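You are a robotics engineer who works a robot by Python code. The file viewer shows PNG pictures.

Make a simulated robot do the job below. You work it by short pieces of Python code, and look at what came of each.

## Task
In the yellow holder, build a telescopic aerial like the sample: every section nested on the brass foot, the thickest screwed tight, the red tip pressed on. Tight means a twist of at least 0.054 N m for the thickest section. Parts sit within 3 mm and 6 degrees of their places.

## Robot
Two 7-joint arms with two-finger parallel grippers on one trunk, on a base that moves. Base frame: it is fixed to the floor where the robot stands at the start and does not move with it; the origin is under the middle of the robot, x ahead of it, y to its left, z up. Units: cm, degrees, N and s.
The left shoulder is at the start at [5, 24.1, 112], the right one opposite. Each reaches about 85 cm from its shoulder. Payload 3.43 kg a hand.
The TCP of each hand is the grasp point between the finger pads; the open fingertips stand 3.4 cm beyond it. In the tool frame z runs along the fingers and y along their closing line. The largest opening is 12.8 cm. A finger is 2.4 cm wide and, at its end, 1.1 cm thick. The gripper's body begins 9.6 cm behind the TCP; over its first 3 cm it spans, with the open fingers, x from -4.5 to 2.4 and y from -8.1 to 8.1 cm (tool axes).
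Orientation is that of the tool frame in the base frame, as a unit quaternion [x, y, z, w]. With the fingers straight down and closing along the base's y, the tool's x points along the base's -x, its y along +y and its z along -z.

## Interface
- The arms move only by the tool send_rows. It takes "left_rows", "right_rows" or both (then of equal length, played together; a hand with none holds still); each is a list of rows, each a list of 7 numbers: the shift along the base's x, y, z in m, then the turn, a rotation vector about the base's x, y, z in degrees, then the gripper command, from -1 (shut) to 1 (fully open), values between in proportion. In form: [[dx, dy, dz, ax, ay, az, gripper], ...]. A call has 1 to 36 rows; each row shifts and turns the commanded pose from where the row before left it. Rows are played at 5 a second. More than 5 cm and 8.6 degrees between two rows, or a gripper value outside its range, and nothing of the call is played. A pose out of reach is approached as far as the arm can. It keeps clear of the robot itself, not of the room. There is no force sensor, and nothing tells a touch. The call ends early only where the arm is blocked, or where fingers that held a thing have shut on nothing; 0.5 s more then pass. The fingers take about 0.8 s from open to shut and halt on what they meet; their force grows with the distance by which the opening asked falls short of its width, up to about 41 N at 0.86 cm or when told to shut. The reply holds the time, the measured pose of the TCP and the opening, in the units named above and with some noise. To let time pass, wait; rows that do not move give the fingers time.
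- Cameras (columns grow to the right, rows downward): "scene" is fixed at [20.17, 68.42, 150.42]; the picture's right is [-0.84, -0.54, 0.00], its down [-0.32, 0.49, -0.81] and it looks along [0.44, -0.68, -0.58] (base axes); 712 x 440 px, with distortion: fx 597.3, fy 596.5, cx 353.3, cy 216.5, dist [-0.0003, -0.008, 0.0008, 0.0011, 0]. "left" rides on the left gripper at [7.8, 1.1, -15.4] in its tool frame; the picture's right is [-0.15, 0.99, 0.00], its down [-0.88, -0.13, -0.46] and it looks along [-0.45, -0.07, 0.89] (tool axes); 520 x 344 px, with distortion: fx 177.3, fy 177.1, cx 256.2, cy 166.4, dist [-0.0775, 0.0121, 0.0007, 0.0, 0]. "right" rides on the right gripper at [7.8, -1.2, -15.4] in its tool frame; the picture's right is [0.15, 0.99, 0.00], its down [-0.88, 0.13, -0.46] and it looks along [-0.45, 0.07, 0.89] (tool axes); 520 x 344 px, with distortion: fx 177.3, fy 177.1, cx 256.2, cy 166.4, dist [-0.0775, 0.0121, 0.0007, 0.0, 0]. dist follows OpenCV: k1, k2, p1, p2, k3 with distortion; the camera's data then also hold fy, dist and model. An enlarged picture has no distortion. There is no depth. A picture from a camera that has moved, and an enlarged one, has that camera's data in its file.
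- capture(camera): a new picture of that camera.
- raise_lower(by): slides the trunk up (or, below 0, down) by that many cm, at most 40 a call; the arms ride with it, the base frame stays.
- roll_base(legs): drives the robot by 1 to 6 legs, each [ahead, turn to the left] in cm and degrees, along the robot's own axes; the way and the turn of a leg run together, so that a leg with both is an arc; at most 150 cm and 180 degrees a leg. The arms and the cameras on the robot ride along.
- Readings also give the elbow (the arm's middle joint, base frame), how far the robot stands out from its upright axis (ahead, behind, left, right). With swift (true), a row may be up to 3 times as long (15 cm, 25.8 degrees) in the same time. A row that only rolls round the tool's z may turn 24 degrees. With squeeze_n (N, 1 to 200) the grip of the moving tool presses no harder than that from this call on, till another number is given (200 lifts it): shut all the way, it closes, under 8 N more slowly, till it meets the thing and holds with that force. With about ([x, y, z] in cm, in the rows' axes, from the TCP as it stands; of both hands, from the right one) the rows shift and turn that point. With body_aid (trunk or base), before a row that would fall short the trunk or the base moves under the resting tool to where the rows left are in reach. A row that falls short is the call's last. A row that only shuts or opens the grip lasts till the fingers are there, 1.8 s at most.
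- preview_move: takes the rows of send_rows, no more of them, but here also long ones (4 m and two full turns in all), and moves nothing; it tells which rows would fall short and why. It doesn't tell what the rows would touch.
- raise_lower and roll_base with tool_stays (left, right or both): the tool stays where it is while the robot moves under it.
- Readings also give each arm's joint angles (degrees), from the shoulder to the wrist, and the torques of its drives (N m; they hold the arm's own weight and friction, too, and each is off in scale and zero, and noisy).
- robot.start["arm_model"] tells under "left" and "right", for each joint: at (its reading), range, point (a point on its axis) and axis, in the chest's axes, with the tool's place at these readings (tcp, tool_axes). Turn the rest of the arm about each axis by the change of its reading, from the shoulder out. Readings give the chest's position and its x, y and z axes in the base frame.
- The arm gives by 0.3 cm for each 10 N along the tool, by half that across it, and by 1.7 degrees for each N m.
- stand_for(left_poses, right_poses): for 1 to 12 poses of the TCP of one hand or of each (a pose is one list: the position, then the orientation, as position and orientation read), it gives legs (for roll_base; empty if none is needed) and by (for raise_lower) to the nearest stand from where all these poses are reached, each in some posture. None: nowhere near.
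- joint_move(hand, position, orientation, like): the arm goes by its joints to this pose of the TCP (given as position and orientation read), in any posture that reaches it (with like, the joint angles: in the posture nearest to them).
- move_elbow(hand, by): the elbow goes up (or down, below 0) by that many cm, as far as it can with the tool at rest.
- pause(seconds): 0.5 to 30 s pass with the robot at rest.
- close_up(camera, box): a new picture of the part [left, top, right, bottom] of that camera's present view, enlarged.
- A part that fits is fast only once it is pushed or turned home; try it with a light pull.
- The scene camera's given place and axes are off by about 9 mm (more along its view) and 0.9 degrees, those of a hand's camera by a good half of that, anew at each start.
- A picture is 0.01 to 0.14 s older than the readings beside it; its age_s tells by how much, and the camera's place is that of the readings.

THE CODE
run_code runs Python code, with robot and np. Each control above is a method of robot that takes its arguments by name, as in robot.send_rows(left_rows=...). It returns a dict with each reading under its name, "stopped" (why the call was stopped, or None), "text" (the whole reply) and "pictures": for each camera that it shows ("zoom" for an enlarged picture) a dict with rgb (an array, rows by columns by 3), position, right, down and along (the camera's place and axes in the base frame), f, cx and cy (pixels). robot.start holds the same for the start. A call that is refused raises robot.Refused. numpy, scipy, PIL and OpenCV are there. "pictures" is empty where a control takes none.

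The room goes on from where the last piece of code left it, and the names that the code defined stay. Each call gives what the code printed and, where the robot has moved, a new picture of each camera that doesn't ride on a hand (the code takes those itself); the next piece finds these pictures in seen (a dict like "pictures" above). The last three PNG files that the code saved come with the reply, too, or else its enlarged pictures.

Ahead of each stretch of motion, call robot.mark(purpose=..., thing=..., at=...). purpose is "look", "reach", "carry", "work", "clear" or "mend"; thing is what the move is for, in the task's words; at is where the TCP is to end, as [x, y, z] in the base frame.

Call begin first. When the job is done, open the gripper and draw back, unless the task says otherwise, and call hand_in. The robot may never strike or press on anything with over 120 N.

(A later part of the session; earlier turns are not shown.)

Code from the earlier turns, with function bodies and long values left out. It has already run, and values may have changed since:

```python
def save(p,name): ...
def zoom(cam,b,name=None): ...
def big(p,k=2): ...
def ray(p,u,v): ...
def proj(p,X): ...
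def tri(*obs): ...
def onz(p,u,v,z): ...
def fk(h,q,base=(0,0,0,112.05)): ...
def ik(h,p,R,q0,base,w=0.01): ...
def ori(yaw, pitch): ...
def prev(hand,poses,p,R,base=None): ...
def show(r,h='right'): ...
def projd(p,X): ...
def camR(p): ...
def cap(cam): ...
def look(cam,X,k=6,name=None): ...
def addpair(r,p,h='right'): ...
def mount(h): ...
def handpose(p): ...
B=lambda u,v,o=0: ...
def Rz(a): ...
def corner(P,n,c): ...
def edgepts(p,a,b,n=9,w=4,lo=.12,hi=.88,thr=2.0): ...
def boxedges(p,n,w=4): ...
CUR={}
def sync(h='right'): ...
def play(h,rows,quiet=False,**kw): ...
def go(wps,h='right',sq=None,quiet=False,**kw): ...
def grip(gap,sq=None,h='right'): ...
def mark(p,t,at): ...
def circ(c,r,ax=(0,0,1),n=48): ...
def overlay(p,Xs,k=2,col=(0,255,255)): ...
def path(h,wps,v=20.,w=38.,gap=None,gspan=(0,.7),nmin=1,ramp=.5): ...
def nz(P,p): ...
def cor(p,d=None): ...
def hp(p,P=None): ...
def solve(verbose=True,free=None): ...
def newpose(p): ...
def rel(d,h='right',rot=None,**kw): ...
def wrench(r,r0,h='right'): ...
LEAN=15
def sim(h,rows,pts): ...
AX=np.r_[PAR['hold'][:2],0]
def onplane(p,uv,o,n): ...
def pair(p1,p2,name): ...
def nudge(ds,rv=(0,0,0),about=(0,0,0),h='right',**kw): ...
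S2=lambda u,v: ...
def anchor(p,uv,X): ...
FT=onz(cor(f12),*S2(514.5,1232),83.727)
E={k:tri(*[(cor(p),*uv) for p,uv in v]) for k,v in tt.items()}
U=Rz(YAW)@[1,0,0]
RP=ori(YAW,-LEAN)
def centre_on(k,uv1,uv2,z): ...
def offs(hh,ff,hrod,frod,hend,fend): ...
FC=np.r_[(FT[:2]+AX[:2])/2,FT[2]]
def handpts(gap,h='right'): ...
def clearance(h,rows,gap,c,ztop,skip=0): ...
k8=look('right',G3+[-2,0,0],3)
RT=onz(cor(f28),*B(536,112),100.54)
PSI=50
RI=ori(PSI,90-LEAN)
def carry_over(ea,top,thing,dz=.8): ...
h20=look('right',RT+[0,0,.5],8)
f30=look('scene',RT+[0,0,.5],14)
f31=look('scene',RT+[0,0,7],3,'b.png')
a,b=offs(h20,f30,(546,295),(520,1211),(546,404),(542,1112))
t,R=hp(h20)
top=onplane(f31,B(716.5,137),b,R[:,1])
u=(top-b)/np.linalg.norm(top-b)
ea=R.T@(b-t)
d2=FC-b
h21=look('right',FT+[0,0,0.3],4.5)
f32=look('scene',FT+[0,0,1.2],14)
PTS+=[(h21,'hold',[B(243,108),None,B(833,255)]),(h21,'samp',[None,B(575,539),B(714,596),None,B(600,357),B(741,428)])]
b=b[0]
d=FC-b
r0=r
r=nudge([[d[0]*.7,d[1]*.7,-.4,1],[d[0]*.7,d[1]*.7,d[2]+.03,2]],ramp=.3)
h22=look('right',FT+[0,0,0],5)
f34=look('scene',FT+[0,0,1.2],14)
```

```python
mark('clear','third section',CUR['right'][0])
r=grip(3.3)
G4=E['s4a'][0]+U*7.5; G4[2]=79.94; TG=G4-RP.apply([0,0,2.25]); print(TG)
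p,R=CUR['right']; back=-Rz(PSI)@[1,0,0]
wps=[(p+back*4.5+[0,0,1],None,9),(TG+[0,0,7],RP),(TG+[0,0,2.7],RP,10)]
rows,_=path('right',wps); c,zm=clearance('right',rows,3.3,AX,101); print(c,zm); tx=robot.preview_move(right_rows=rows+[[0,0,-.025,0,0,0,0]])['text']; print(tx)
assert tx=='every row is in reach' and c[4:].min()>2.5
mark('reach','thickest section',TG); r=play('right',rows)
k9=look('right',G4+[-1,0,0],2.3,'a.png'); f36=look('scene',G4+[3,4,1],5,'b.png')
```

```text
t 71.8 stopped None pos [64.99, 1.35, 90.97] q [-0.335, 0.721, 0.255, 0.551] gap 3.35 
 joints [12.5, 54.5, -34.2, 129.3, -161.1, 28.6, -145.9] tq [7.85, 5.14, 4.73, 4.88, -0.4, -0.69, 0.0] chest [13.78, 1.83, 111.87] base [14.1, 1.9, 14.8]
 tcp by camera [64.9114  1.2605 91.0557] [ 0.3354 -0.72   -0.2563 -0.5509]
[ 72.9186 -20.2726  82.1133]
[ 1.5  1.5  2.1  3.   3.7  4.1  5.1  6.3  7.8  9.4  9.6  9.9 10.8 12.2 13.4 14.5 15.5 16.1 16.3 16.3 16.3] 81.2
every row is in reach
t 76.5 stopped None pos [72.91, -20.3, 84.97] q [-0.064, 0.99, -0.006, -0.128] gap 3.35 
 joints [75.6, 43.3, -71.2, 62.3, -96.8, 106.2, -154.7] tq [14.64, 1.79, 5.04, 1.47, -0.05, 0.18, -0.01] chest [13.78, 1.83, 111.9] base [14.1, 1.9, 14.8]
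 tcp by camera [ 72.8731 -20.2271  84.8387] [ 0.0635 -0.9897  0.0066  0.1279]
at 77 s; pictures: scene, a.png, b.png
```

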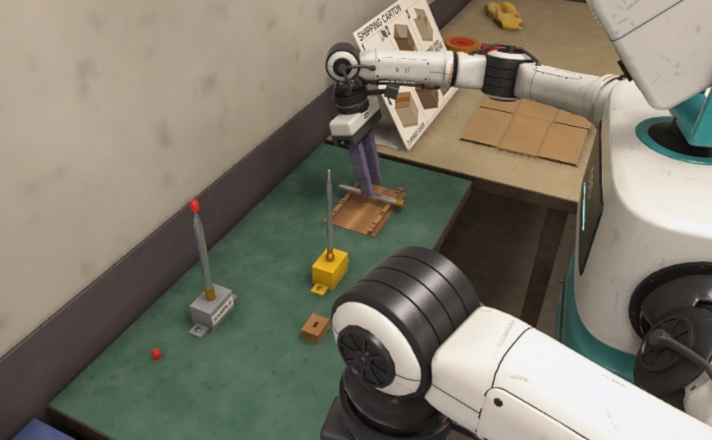

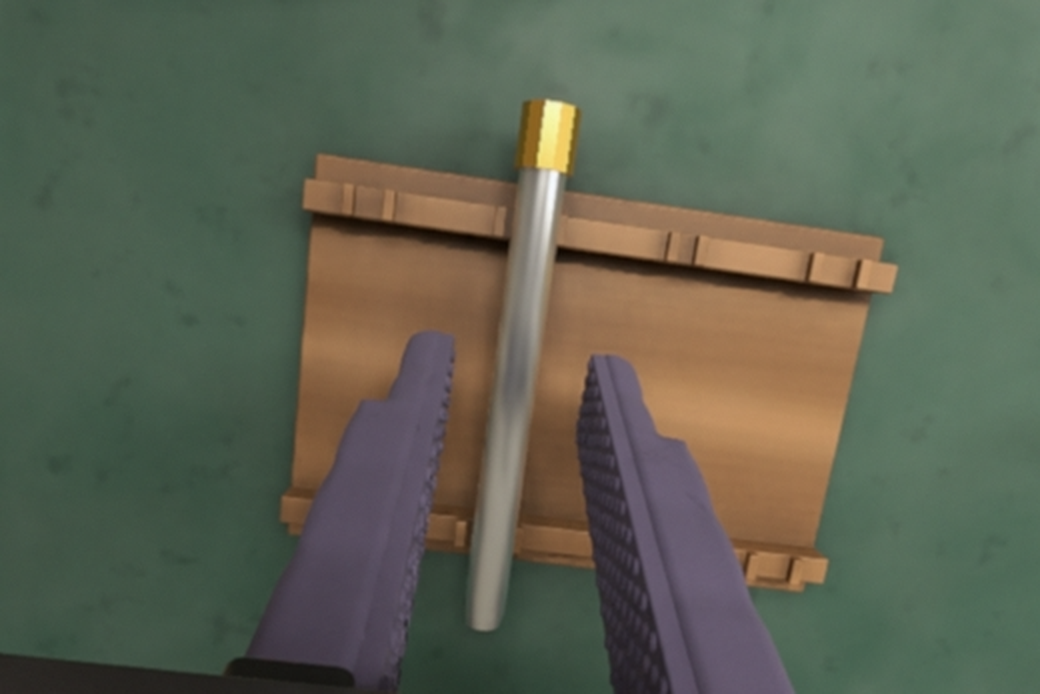

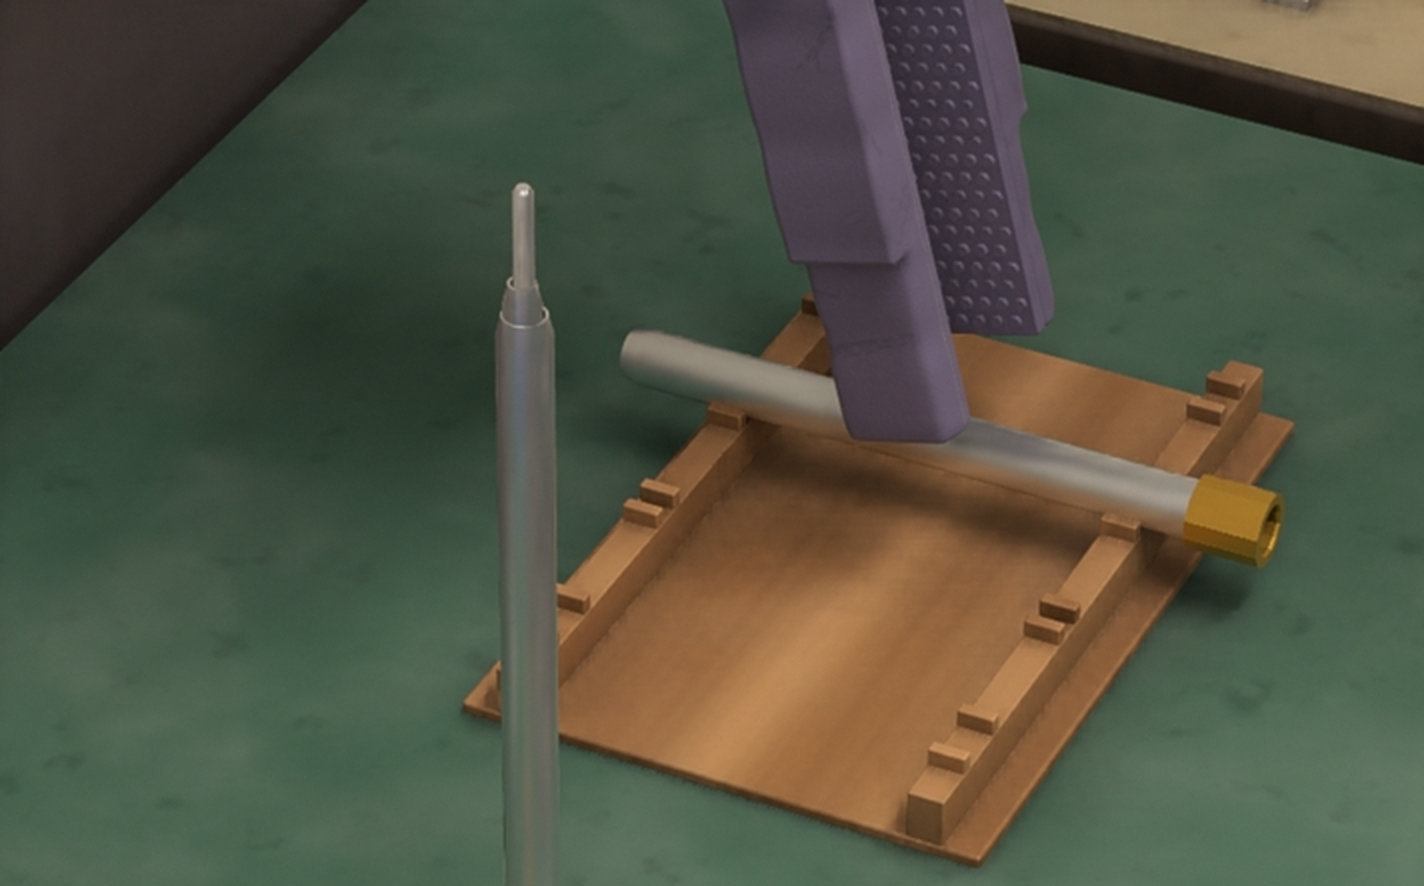

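```python
a4,b4_,dy,dyaw=centre_on(k9,B(552,104),B(484,626),79.94)
t,R=hp(k9)
r=nudge([[dy[0],dy[1]+.1,82.1-t[2]]],rv=[0,0,dyaw],v=5,gap=2.6)
r=grip(0,sq=18)
assert 0.95<r['right_finger_gap']<1.3
k10=look('right',G4+[-2,0,0],3)
RT=onz(cor(f36),*B(523,187),100.6); print('rod top',RT)
t,R=hp(k10); ea=R.T@(a4-t); print(ea); ea[1]=0
r=carry_over(ea,RT+[0,-.1,0],'thickest section',.8)
h23=look('right',RT+[0,0,.5],8); f37=look('scene',RT+[0,0,.5],14); pair(h23,f37,'a.png'); f38=look('scene',RT+[0,0,7],3,'b.png')
```

```text
len 14.810299589301573 y off 0.018174475787113474 dyaw 0.3020792964569547 [ 64.8381 -21.2616  79.94  ] [ 79.5152 -19.2795  79.94  ]
t 77.9 stopped None pos [72.89, -20.2, 82.16] q [-0.067, 0.989, -0.007, -0.129] gap 2.65 
 joints [73.3, 42.5, -72.0, 61.2, -97.6, 103.3, -155.6] tq [14.86, 2.07, 5.0, 1.81, 0.0, 0.26, 0.1] chest [13.79, 1.82, 111.9] base [14.1, 1.9, 14.8]
 tcp by camera [ 72.7815 -19.9858  82.2354] [ 0.068  -0.9892  0.0069  0.1296]
t 79.5 stopped None pos [72.88, -20.28, 82.14] q [-0.065, 0.989, -0.009, -0.13] gap 1.13 
 joints [73.4, 42.3, -72.1, 60.7, -97.9, 103.4, -155.7] tq [14.89, -1.39, 5.54, 2.22, 1.08, -0.04, -0.07] chest [13.78, 1.8, 111.9] base [14.1, 1.89, 14.8]
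 tcp by camera [ 72.9269 -20.2793  82.0735] [ 0.0653 -0.9893  0.01    0.1301]
rod top [ 66.3621   3.145  100.6   ]
[7.3519 0.0963 4.168 ]
[[ 66.   -3.9 109.3  66.6  -2.8 100.9]
 [ 65.6  -2.4 110.5  66.7  -0.9 102.3]
 [ 65.3  -0.7 111.   66.6   0.9 102.8]
 [ 65.1   0.6 110.7  66.5   2.2 102.5]
 [ 65.    1.3 110.2  66.4   2.9 102. ]
 [ 65.    1.4 109.8  66.4   3.  101.6]
 [ 65.    1.4 109.6  66.4   3.  101.4]]
[16.1 16.1 16.1 15.7 14.8 13.8 12.9 12.3 12.3 12.9 11.3  9.6  8.2  7.2  6.8  7.4  8.1  8.3  8.   7.6  7.2  7. ]
every row is in reach
t 84.3 stopped None pos [65.09, 1.56, 109.69] q [-0.336, 0.719, 0.257, 0.552] gap 1.13 
 joints [63.1, 66.4, -51.3, 136.5, -133.2, 44.7, -134.7] tq [8.69, 3.0, 5.64, -0.49, -0.61, -0.82, -0.02] chest [13.81, 1.66, 112.08] base [14.1, 1.9, 14.8]
 tcp by camera [ 65.0138   1.6114 109.6259] [ 0.3361 -0.7193 -0.257  -0.551 ]
at 84 s; pictures: scene, a.png, b.png
```

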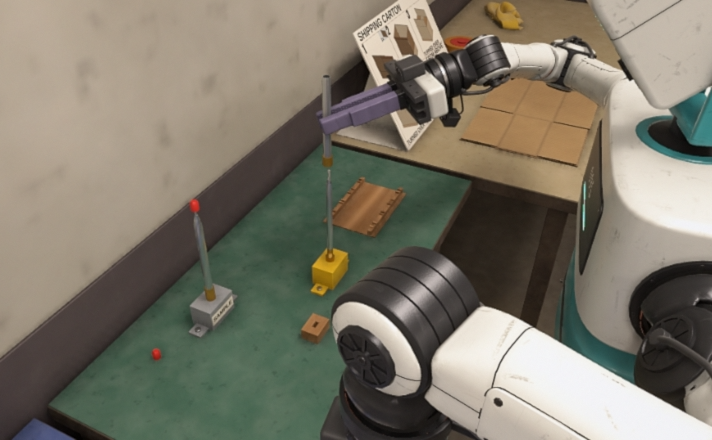

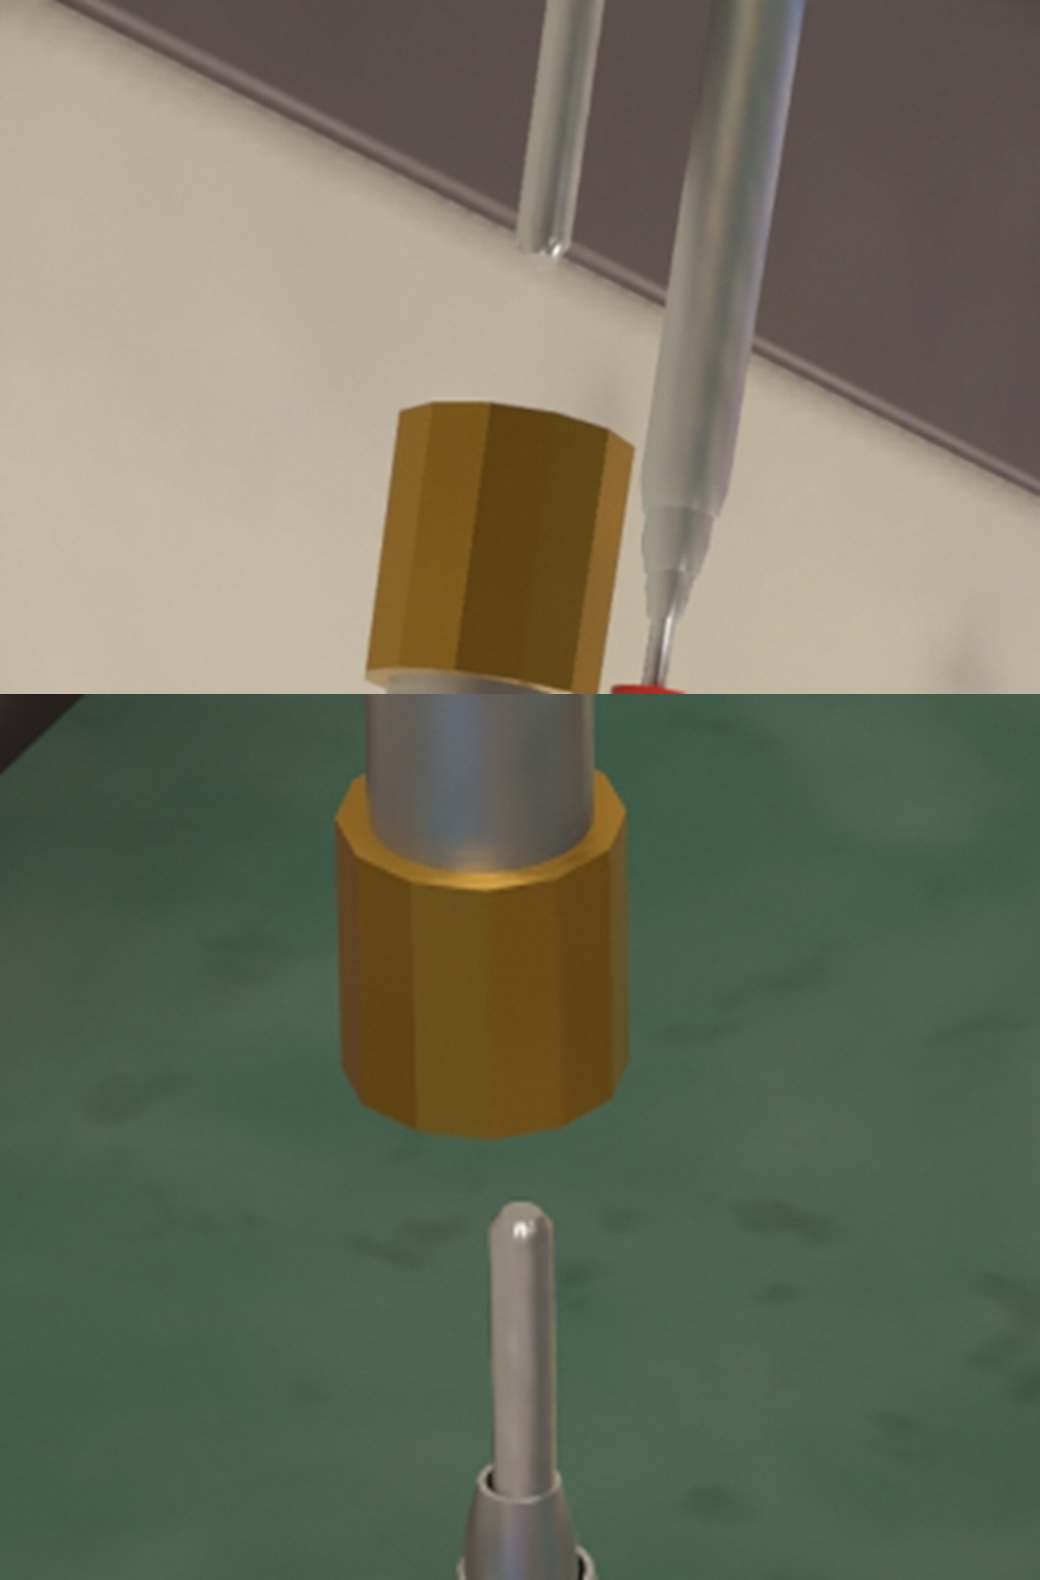

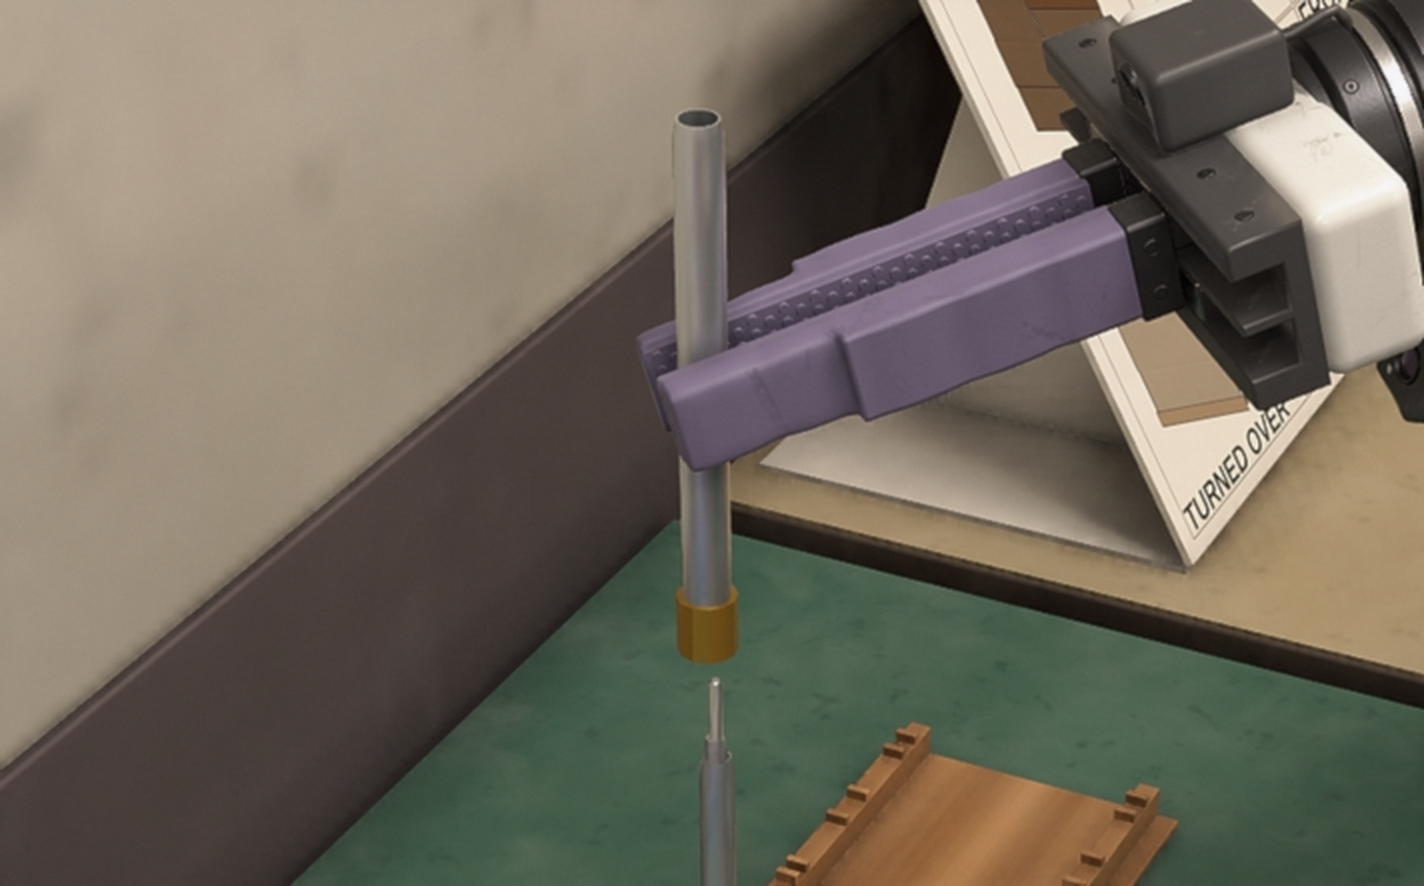

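```python
a,b=offs(h23,f37,(541,259),(520.5,1212),(517,429),(485,1063))
t,R=hp(h23); top=onplane(f38,B(698,118),b,R[:,1]); u=(top-b)/np.linalg.norm(top-b); print(top,u,np.linalg.norm(top-b)); ea=R.T@(b-t)
d=a-b; d2=FC-b
mark('carry','thickest section',AX+[0,0,83.2]-RI.apply(ea))
r=nudge([[d[0],d[1],-.7,1.8],[d[0],d[1],-4,3],[d2[0],d2[1],-6,6],[d2[0]-.09,d2[1]+.12,85.3-b[2],6]],rv=np.cross(u,[0,0,1]),about=ea,ramp=.4)
h24=look('right',FT+[0,0,0],4.5); f39=look('scene',FT+[0,0,1.2],14); pair(h24,f39,'a.png'); f40=look('scene',FT+[0,0,16],10,'b.png')
```

```text
rod (array([ 66.3354,   3.1559, 100.5573]), [0.055, 0.055]) end (array([ 66.4581,   3.3014, 101.5533]), [0.072, 0.072]) d [-0.1226 -0.1455 -0.9961]
[ 66.5016   3.3966 116.322 ] [0.0029 0.0064 1.    ] 14.769038749720826
t 88.8 stopped None pos [64.81, 1.47, 93.34] q [-0.335, 0.717, 0.258, 0.555] gap 1.13 
 joints [19.5, 58.6, -39.6, 131.6, -164.3, 29.8, -137.5] tq [8.45, 4.03, 5.16, 3.85, -0.47, -0.74, -0.01] chest [13.81, 1.66, 112.08] base [14.1, 1.9, 14.8]
 tcp by camera [64.6463  1.5343 93.294 ] [ 0.3366 -0.7164 -0.2578 -0.5541]
at 89 s; pictures: scene, a.png, b.png
```

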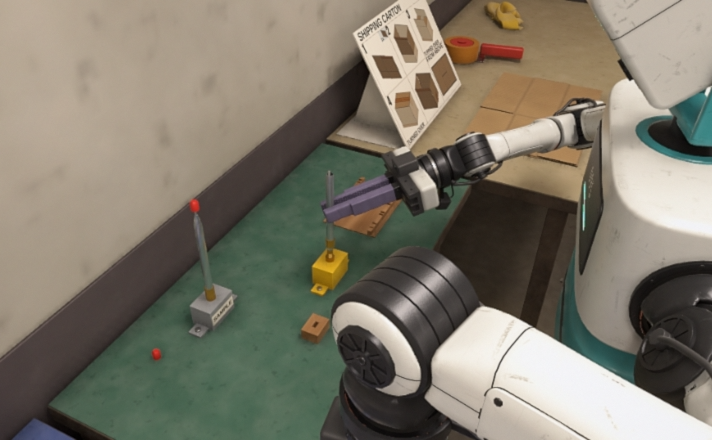

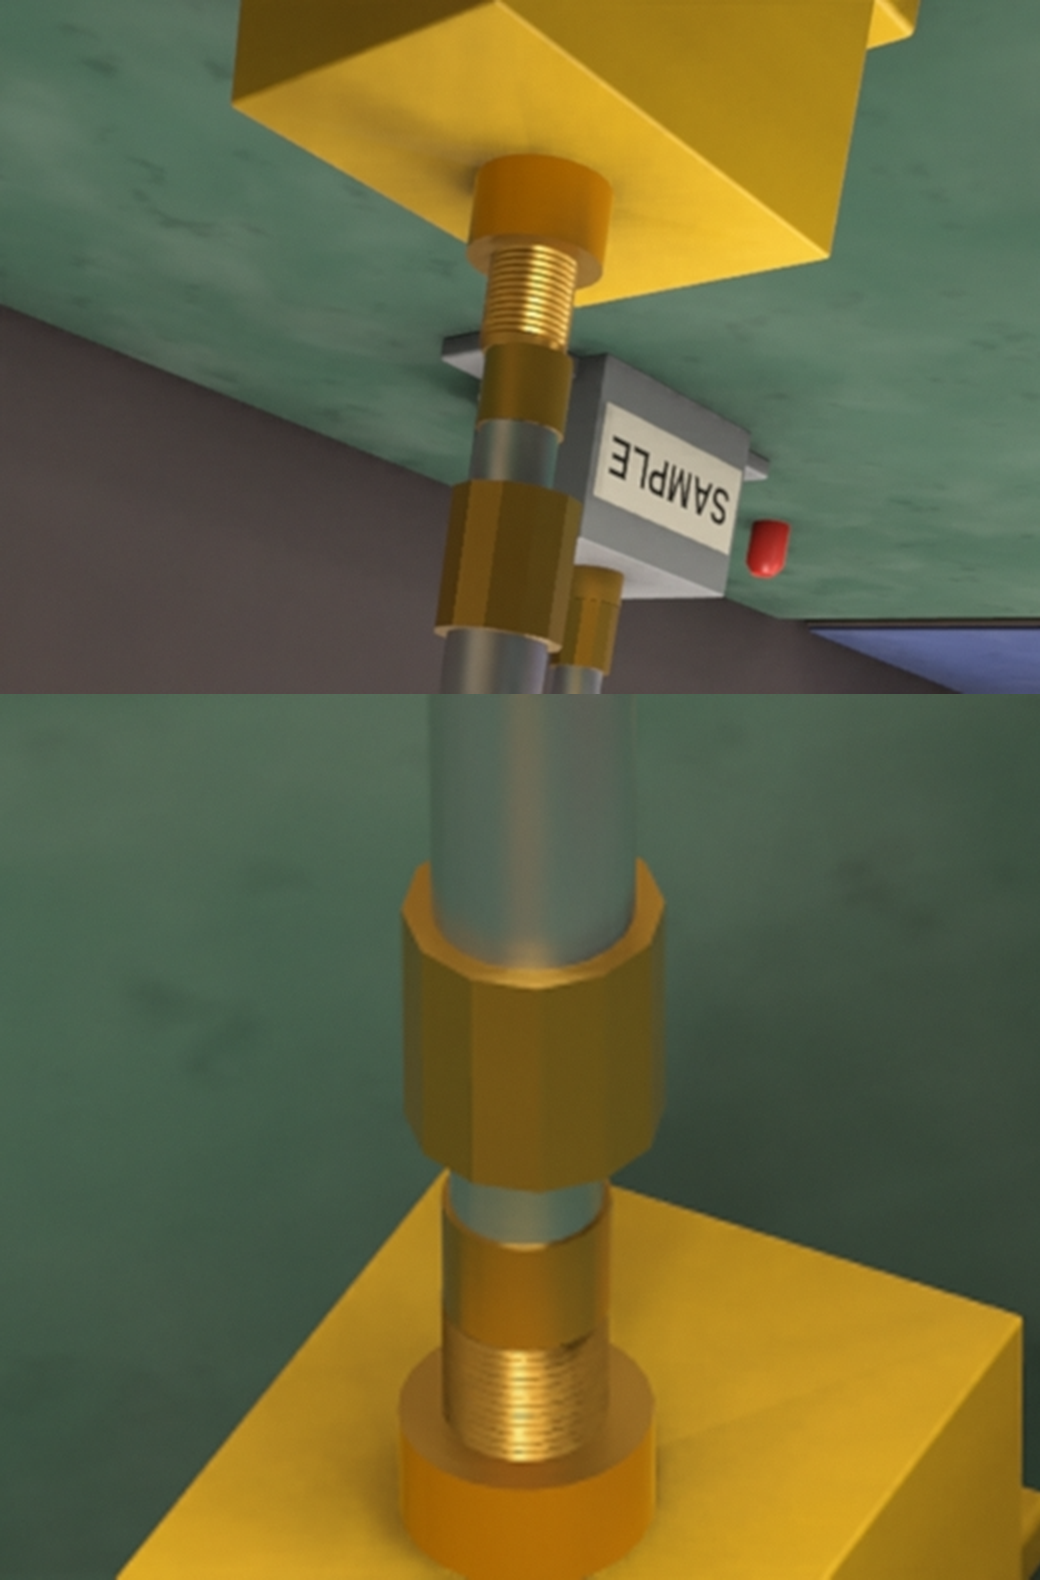

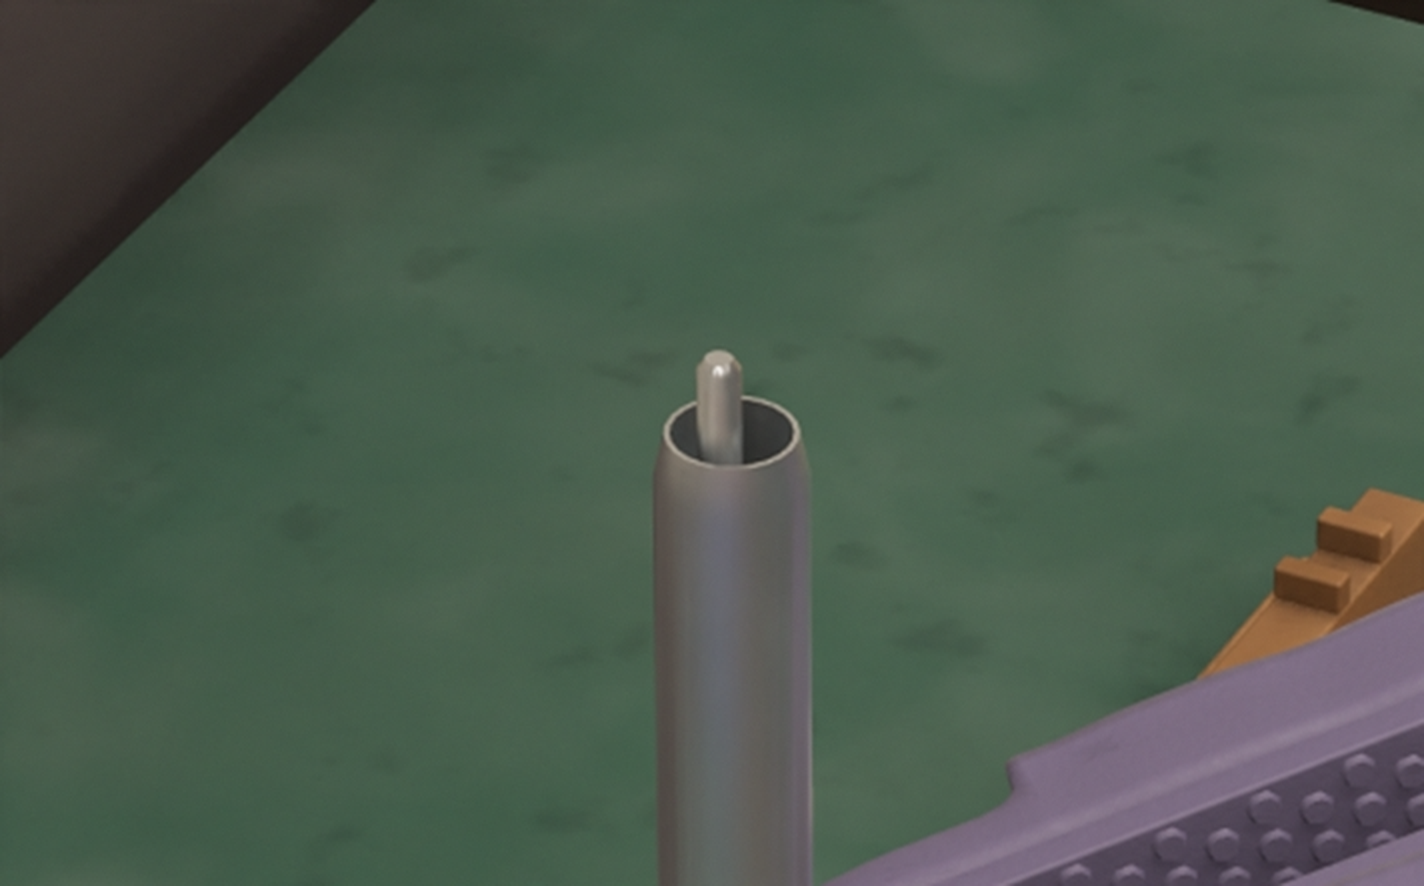

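```python
PTS+=[(h24,'hold',[B(231,103),B(497,1),B(829,259)]),(h24,'samp',[None,None,B(723,596),None,B(608,354),B(750,426)])]
solve(free=[newpose(h24)])
b=tri((cor(h24),*B(517.5,497)),(cor(f39),*S2(534,1107))); print(b); b=b[0]; d=FC-b; print(d)
r0=r
r=nudge([[d[0]*.8,d[1]*.8,-.3,.8],[d[0]*.8,d[1]*.8,83.45-b[2],1.8]],ramp=.3); print(wrench(r,r0))
h25=look('right',FT+[0,0,0],5); f41=look('scene',FT+[0,0,1.2],14); pair(h25,f41,'a.png'); f42=look('scene',FT+[0,0,16],10,'b.png')
```

```text
pt right 40 hold 0.54; pt right 40 samp 1.57; 
nright40 [-0.027  0.013 -0.007 -0.128 -0.043 -0.026] +- [0.026 0.043 0.044 0.071 0.064 0.089]
(array([66.1807,  3.2911, 85.268 ]), [0.019, 0.019])
[ 0.156 -0.096 -1.541]
t 90.5 stopped None pos [64.89, 1.48, 92.58] q [-0.337, 0.708, 0.261, 0.563] gap 1.13 
 joints [13.4, 55.0, -34.0, 130.2, -161.8, 28.1, -144.9] tq [0.9, 6.34, -0.15, -0.75, 0.52, 1.61, 0.05] chest [13.8, 1.8, 112.03] base [14.1, 1.9, 14.8]
 tcp by camera [64.7652  1.472  92.644 ] [ 0.336  -0.7092 -0.2598 -0.5627]
[ 1.5811  0.1715 12.5663]
at 91 s; pictures: scene, a.png, b.png
```

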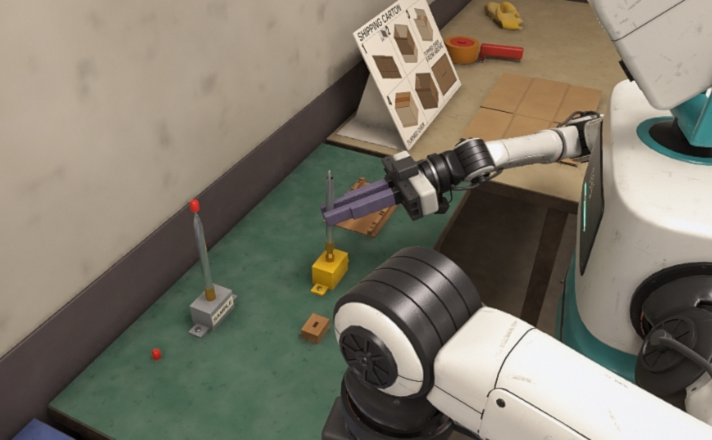

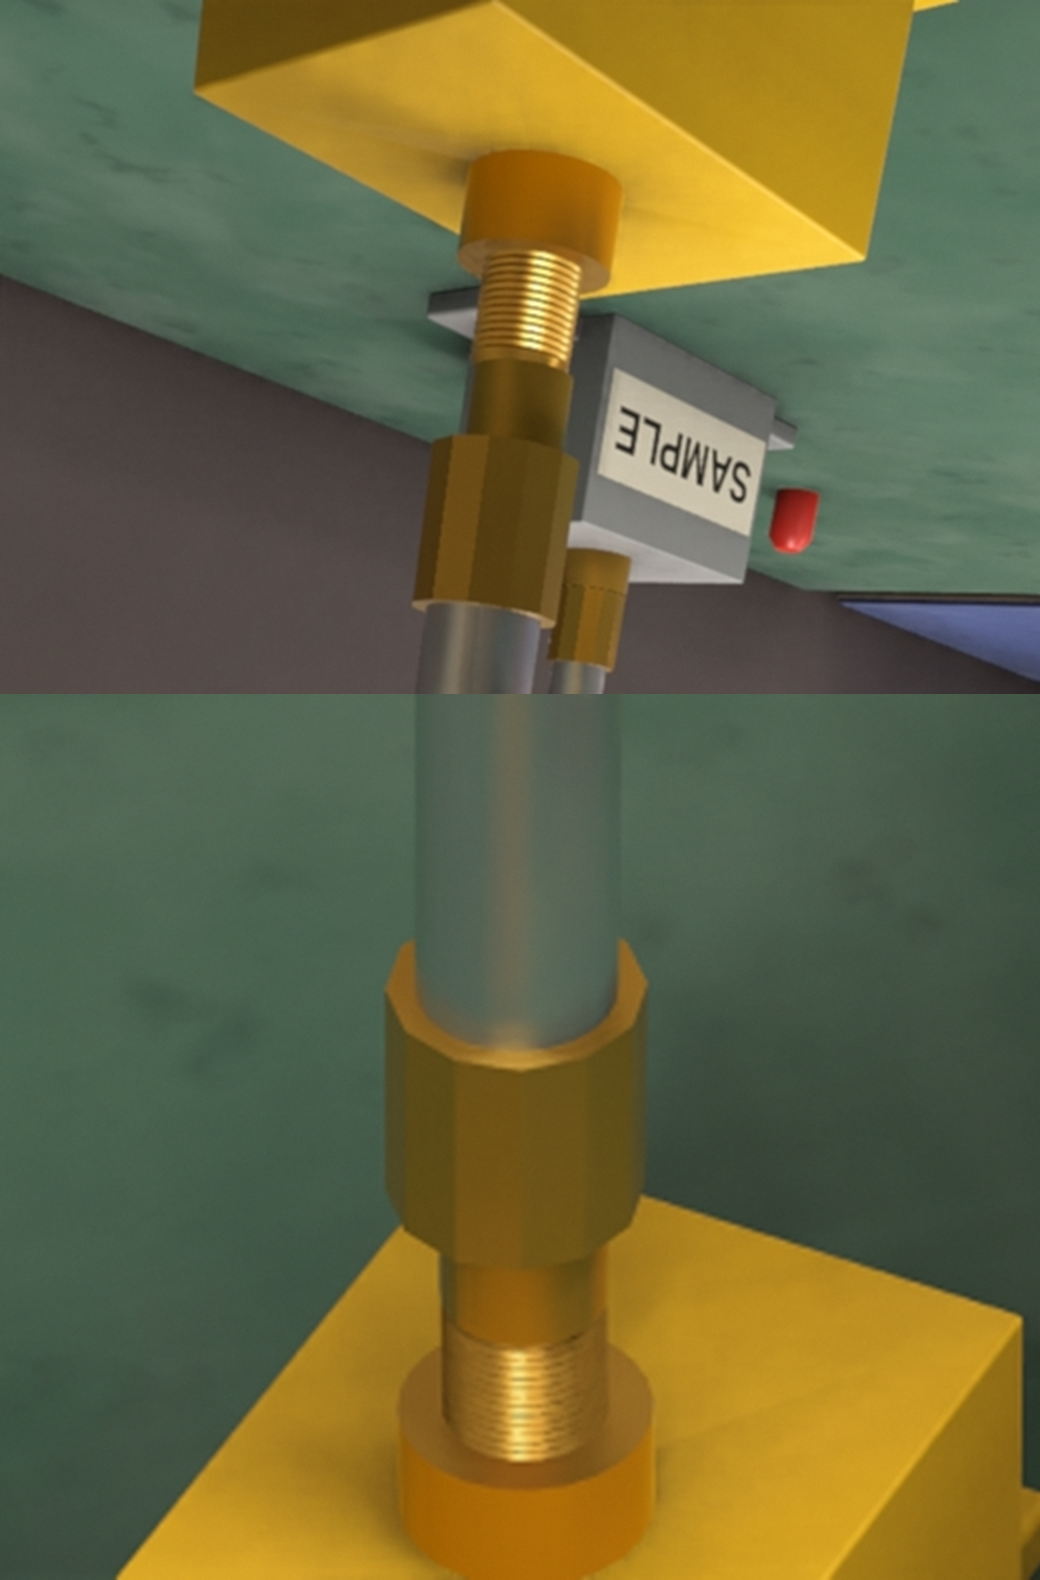

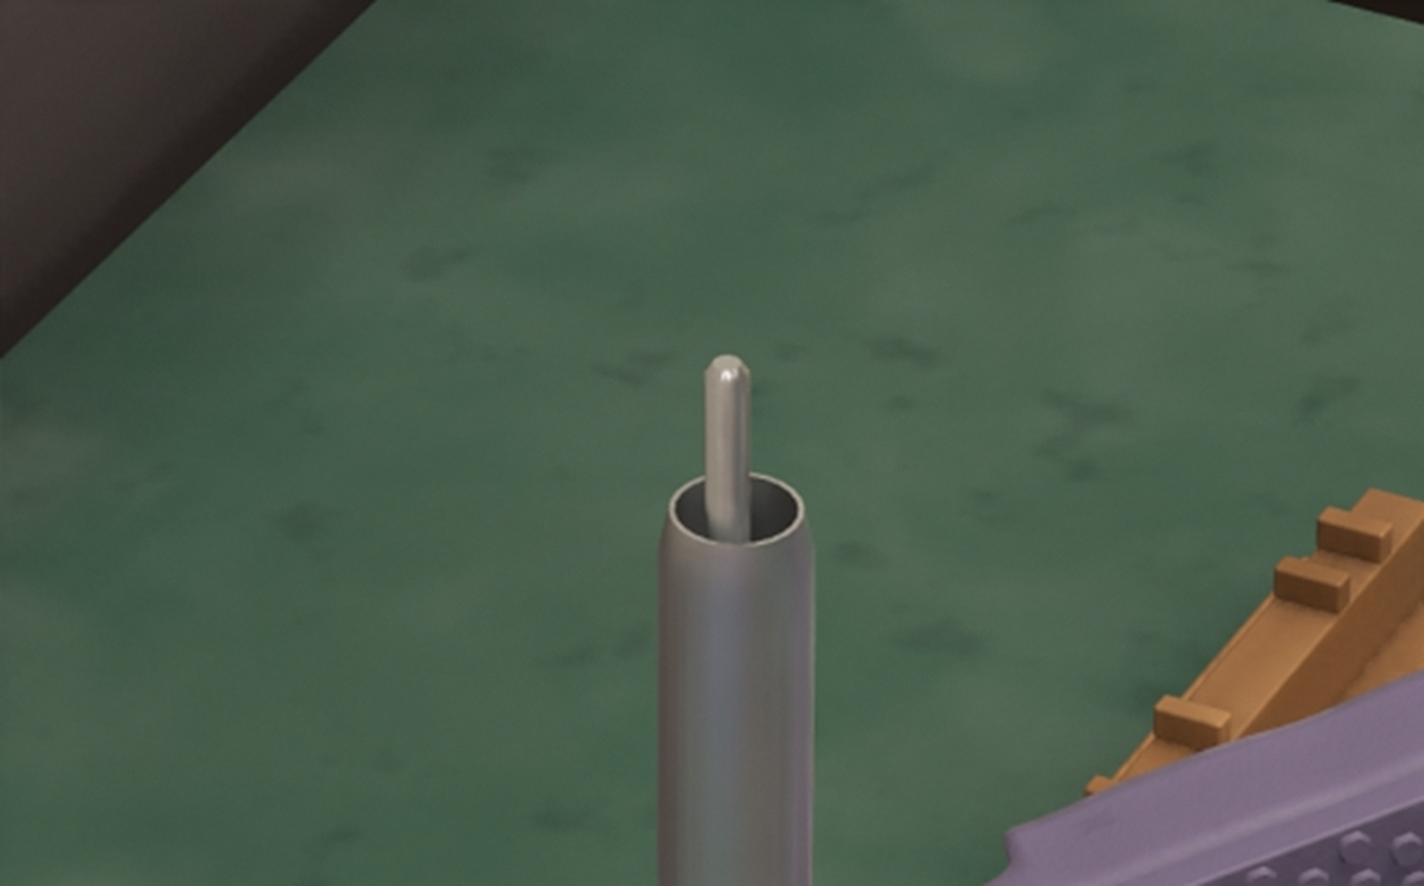

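```python
mark('mend','thickest section',[64.85,1.5,92.5])
r=nudge([[-.02,.03,.6,1.5],[-.04,.06,.92,.8]],ramp=.2); print(wrench(r,r0))
h26=look('right',FT+[0,0,0.5],8); f43=look('scene',FT+[0,0,1.2],14); pair(h26,f43,'a.png'); f44=look('scene',FT+[0,0,16],10,'b.png')
```

```text
t 91.9 stopped None pos [64.79, 1.54, 92.5] q [-0.335, 0.716, 0.258, 0.555] gap 1.13 
 joints [14.4, 55.1, -34.5, 130.7, -160.8, 29.9, -144.8] tq [8.27, 4.78, 4.71, 5.13, -0.32, -0.84, 0.01] chest [13.72, 1.9, 111.92] base [14.09, 1.9, 14.8]
 tcp by camera [64.865   1.5619 92.3705] [ 0.3364 -0.716  -0.2573 -0.555 ]
[ 5.1601  4.3064 -1.3558]
at 92 s; pictures: scene, a.png, b.png
```

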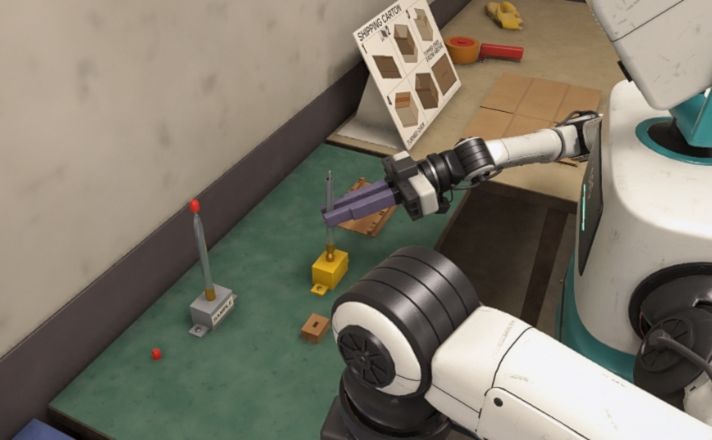

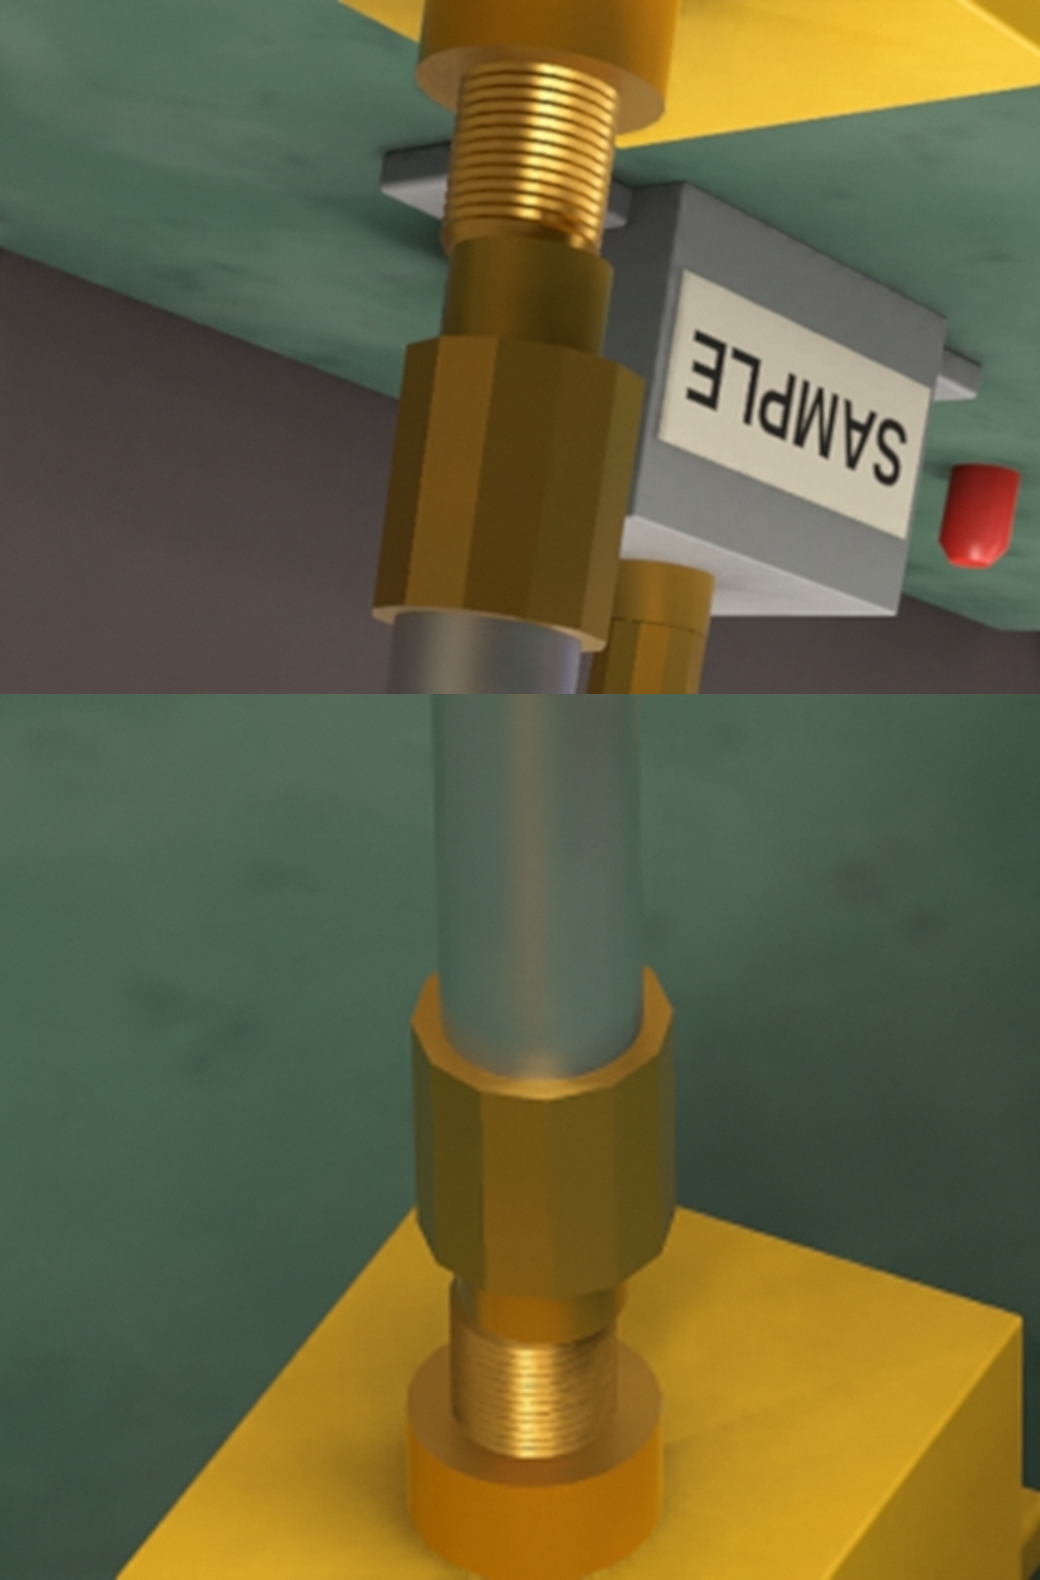

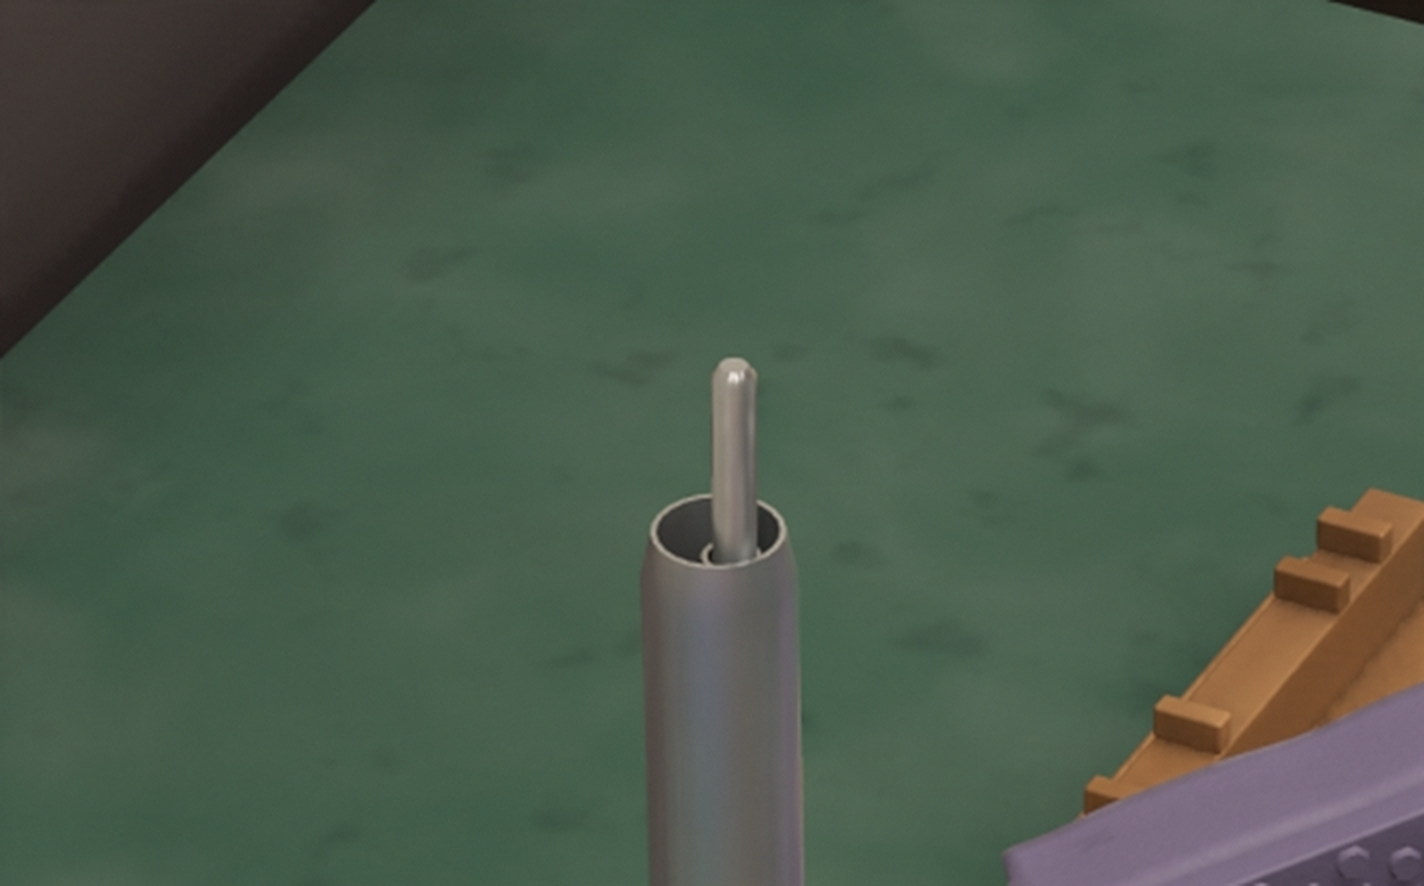

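```python
mark('carry','thickest section',[64.9,1.5,91.5])
r1=r
r=nudge([[.09,0,-.2,.6],[.09,0,-.9,1.2]],rv=np.cross(Rz(PSI)@[.008,0,0]+[0,0,1],[0,0,1]),about=ea,ramp=.2); print(wrench(r,r0),wrench(r,r1))
h27=look('right',FT+[0,0,0],8); f45=look('scene',FT+[0,0,1.2],14); pair(h27,f45,'a.png'); f46=look('scene',FT+[0,0,16],10,'b.png')
```

```text
t 93.5 stopped None pos [64.85, 1.45, 91.81] q [-0.333, 0.714, 0.26, 0.558] gap 1.13 
 joints [12.7, 54.4, -34.2, 129.6, -162.4, 27.9, -144.8] tq [6.3, 4.14, 4.06, 4.76, -0.27, -0.66, 0.07] chest [13.71, 1.89, 111.93] base [14.1, 1.9, 14.8]
 tcp by camera [64.9584  1.5505 91.8108] [ 0.3334 -0.7137 -0.2607 -0.5582]
[5.1549 3.4947 0.2058] [-0.0975 -0.8969  1.5397]
at 94 s; pictures: scene, a.png, b.png
```

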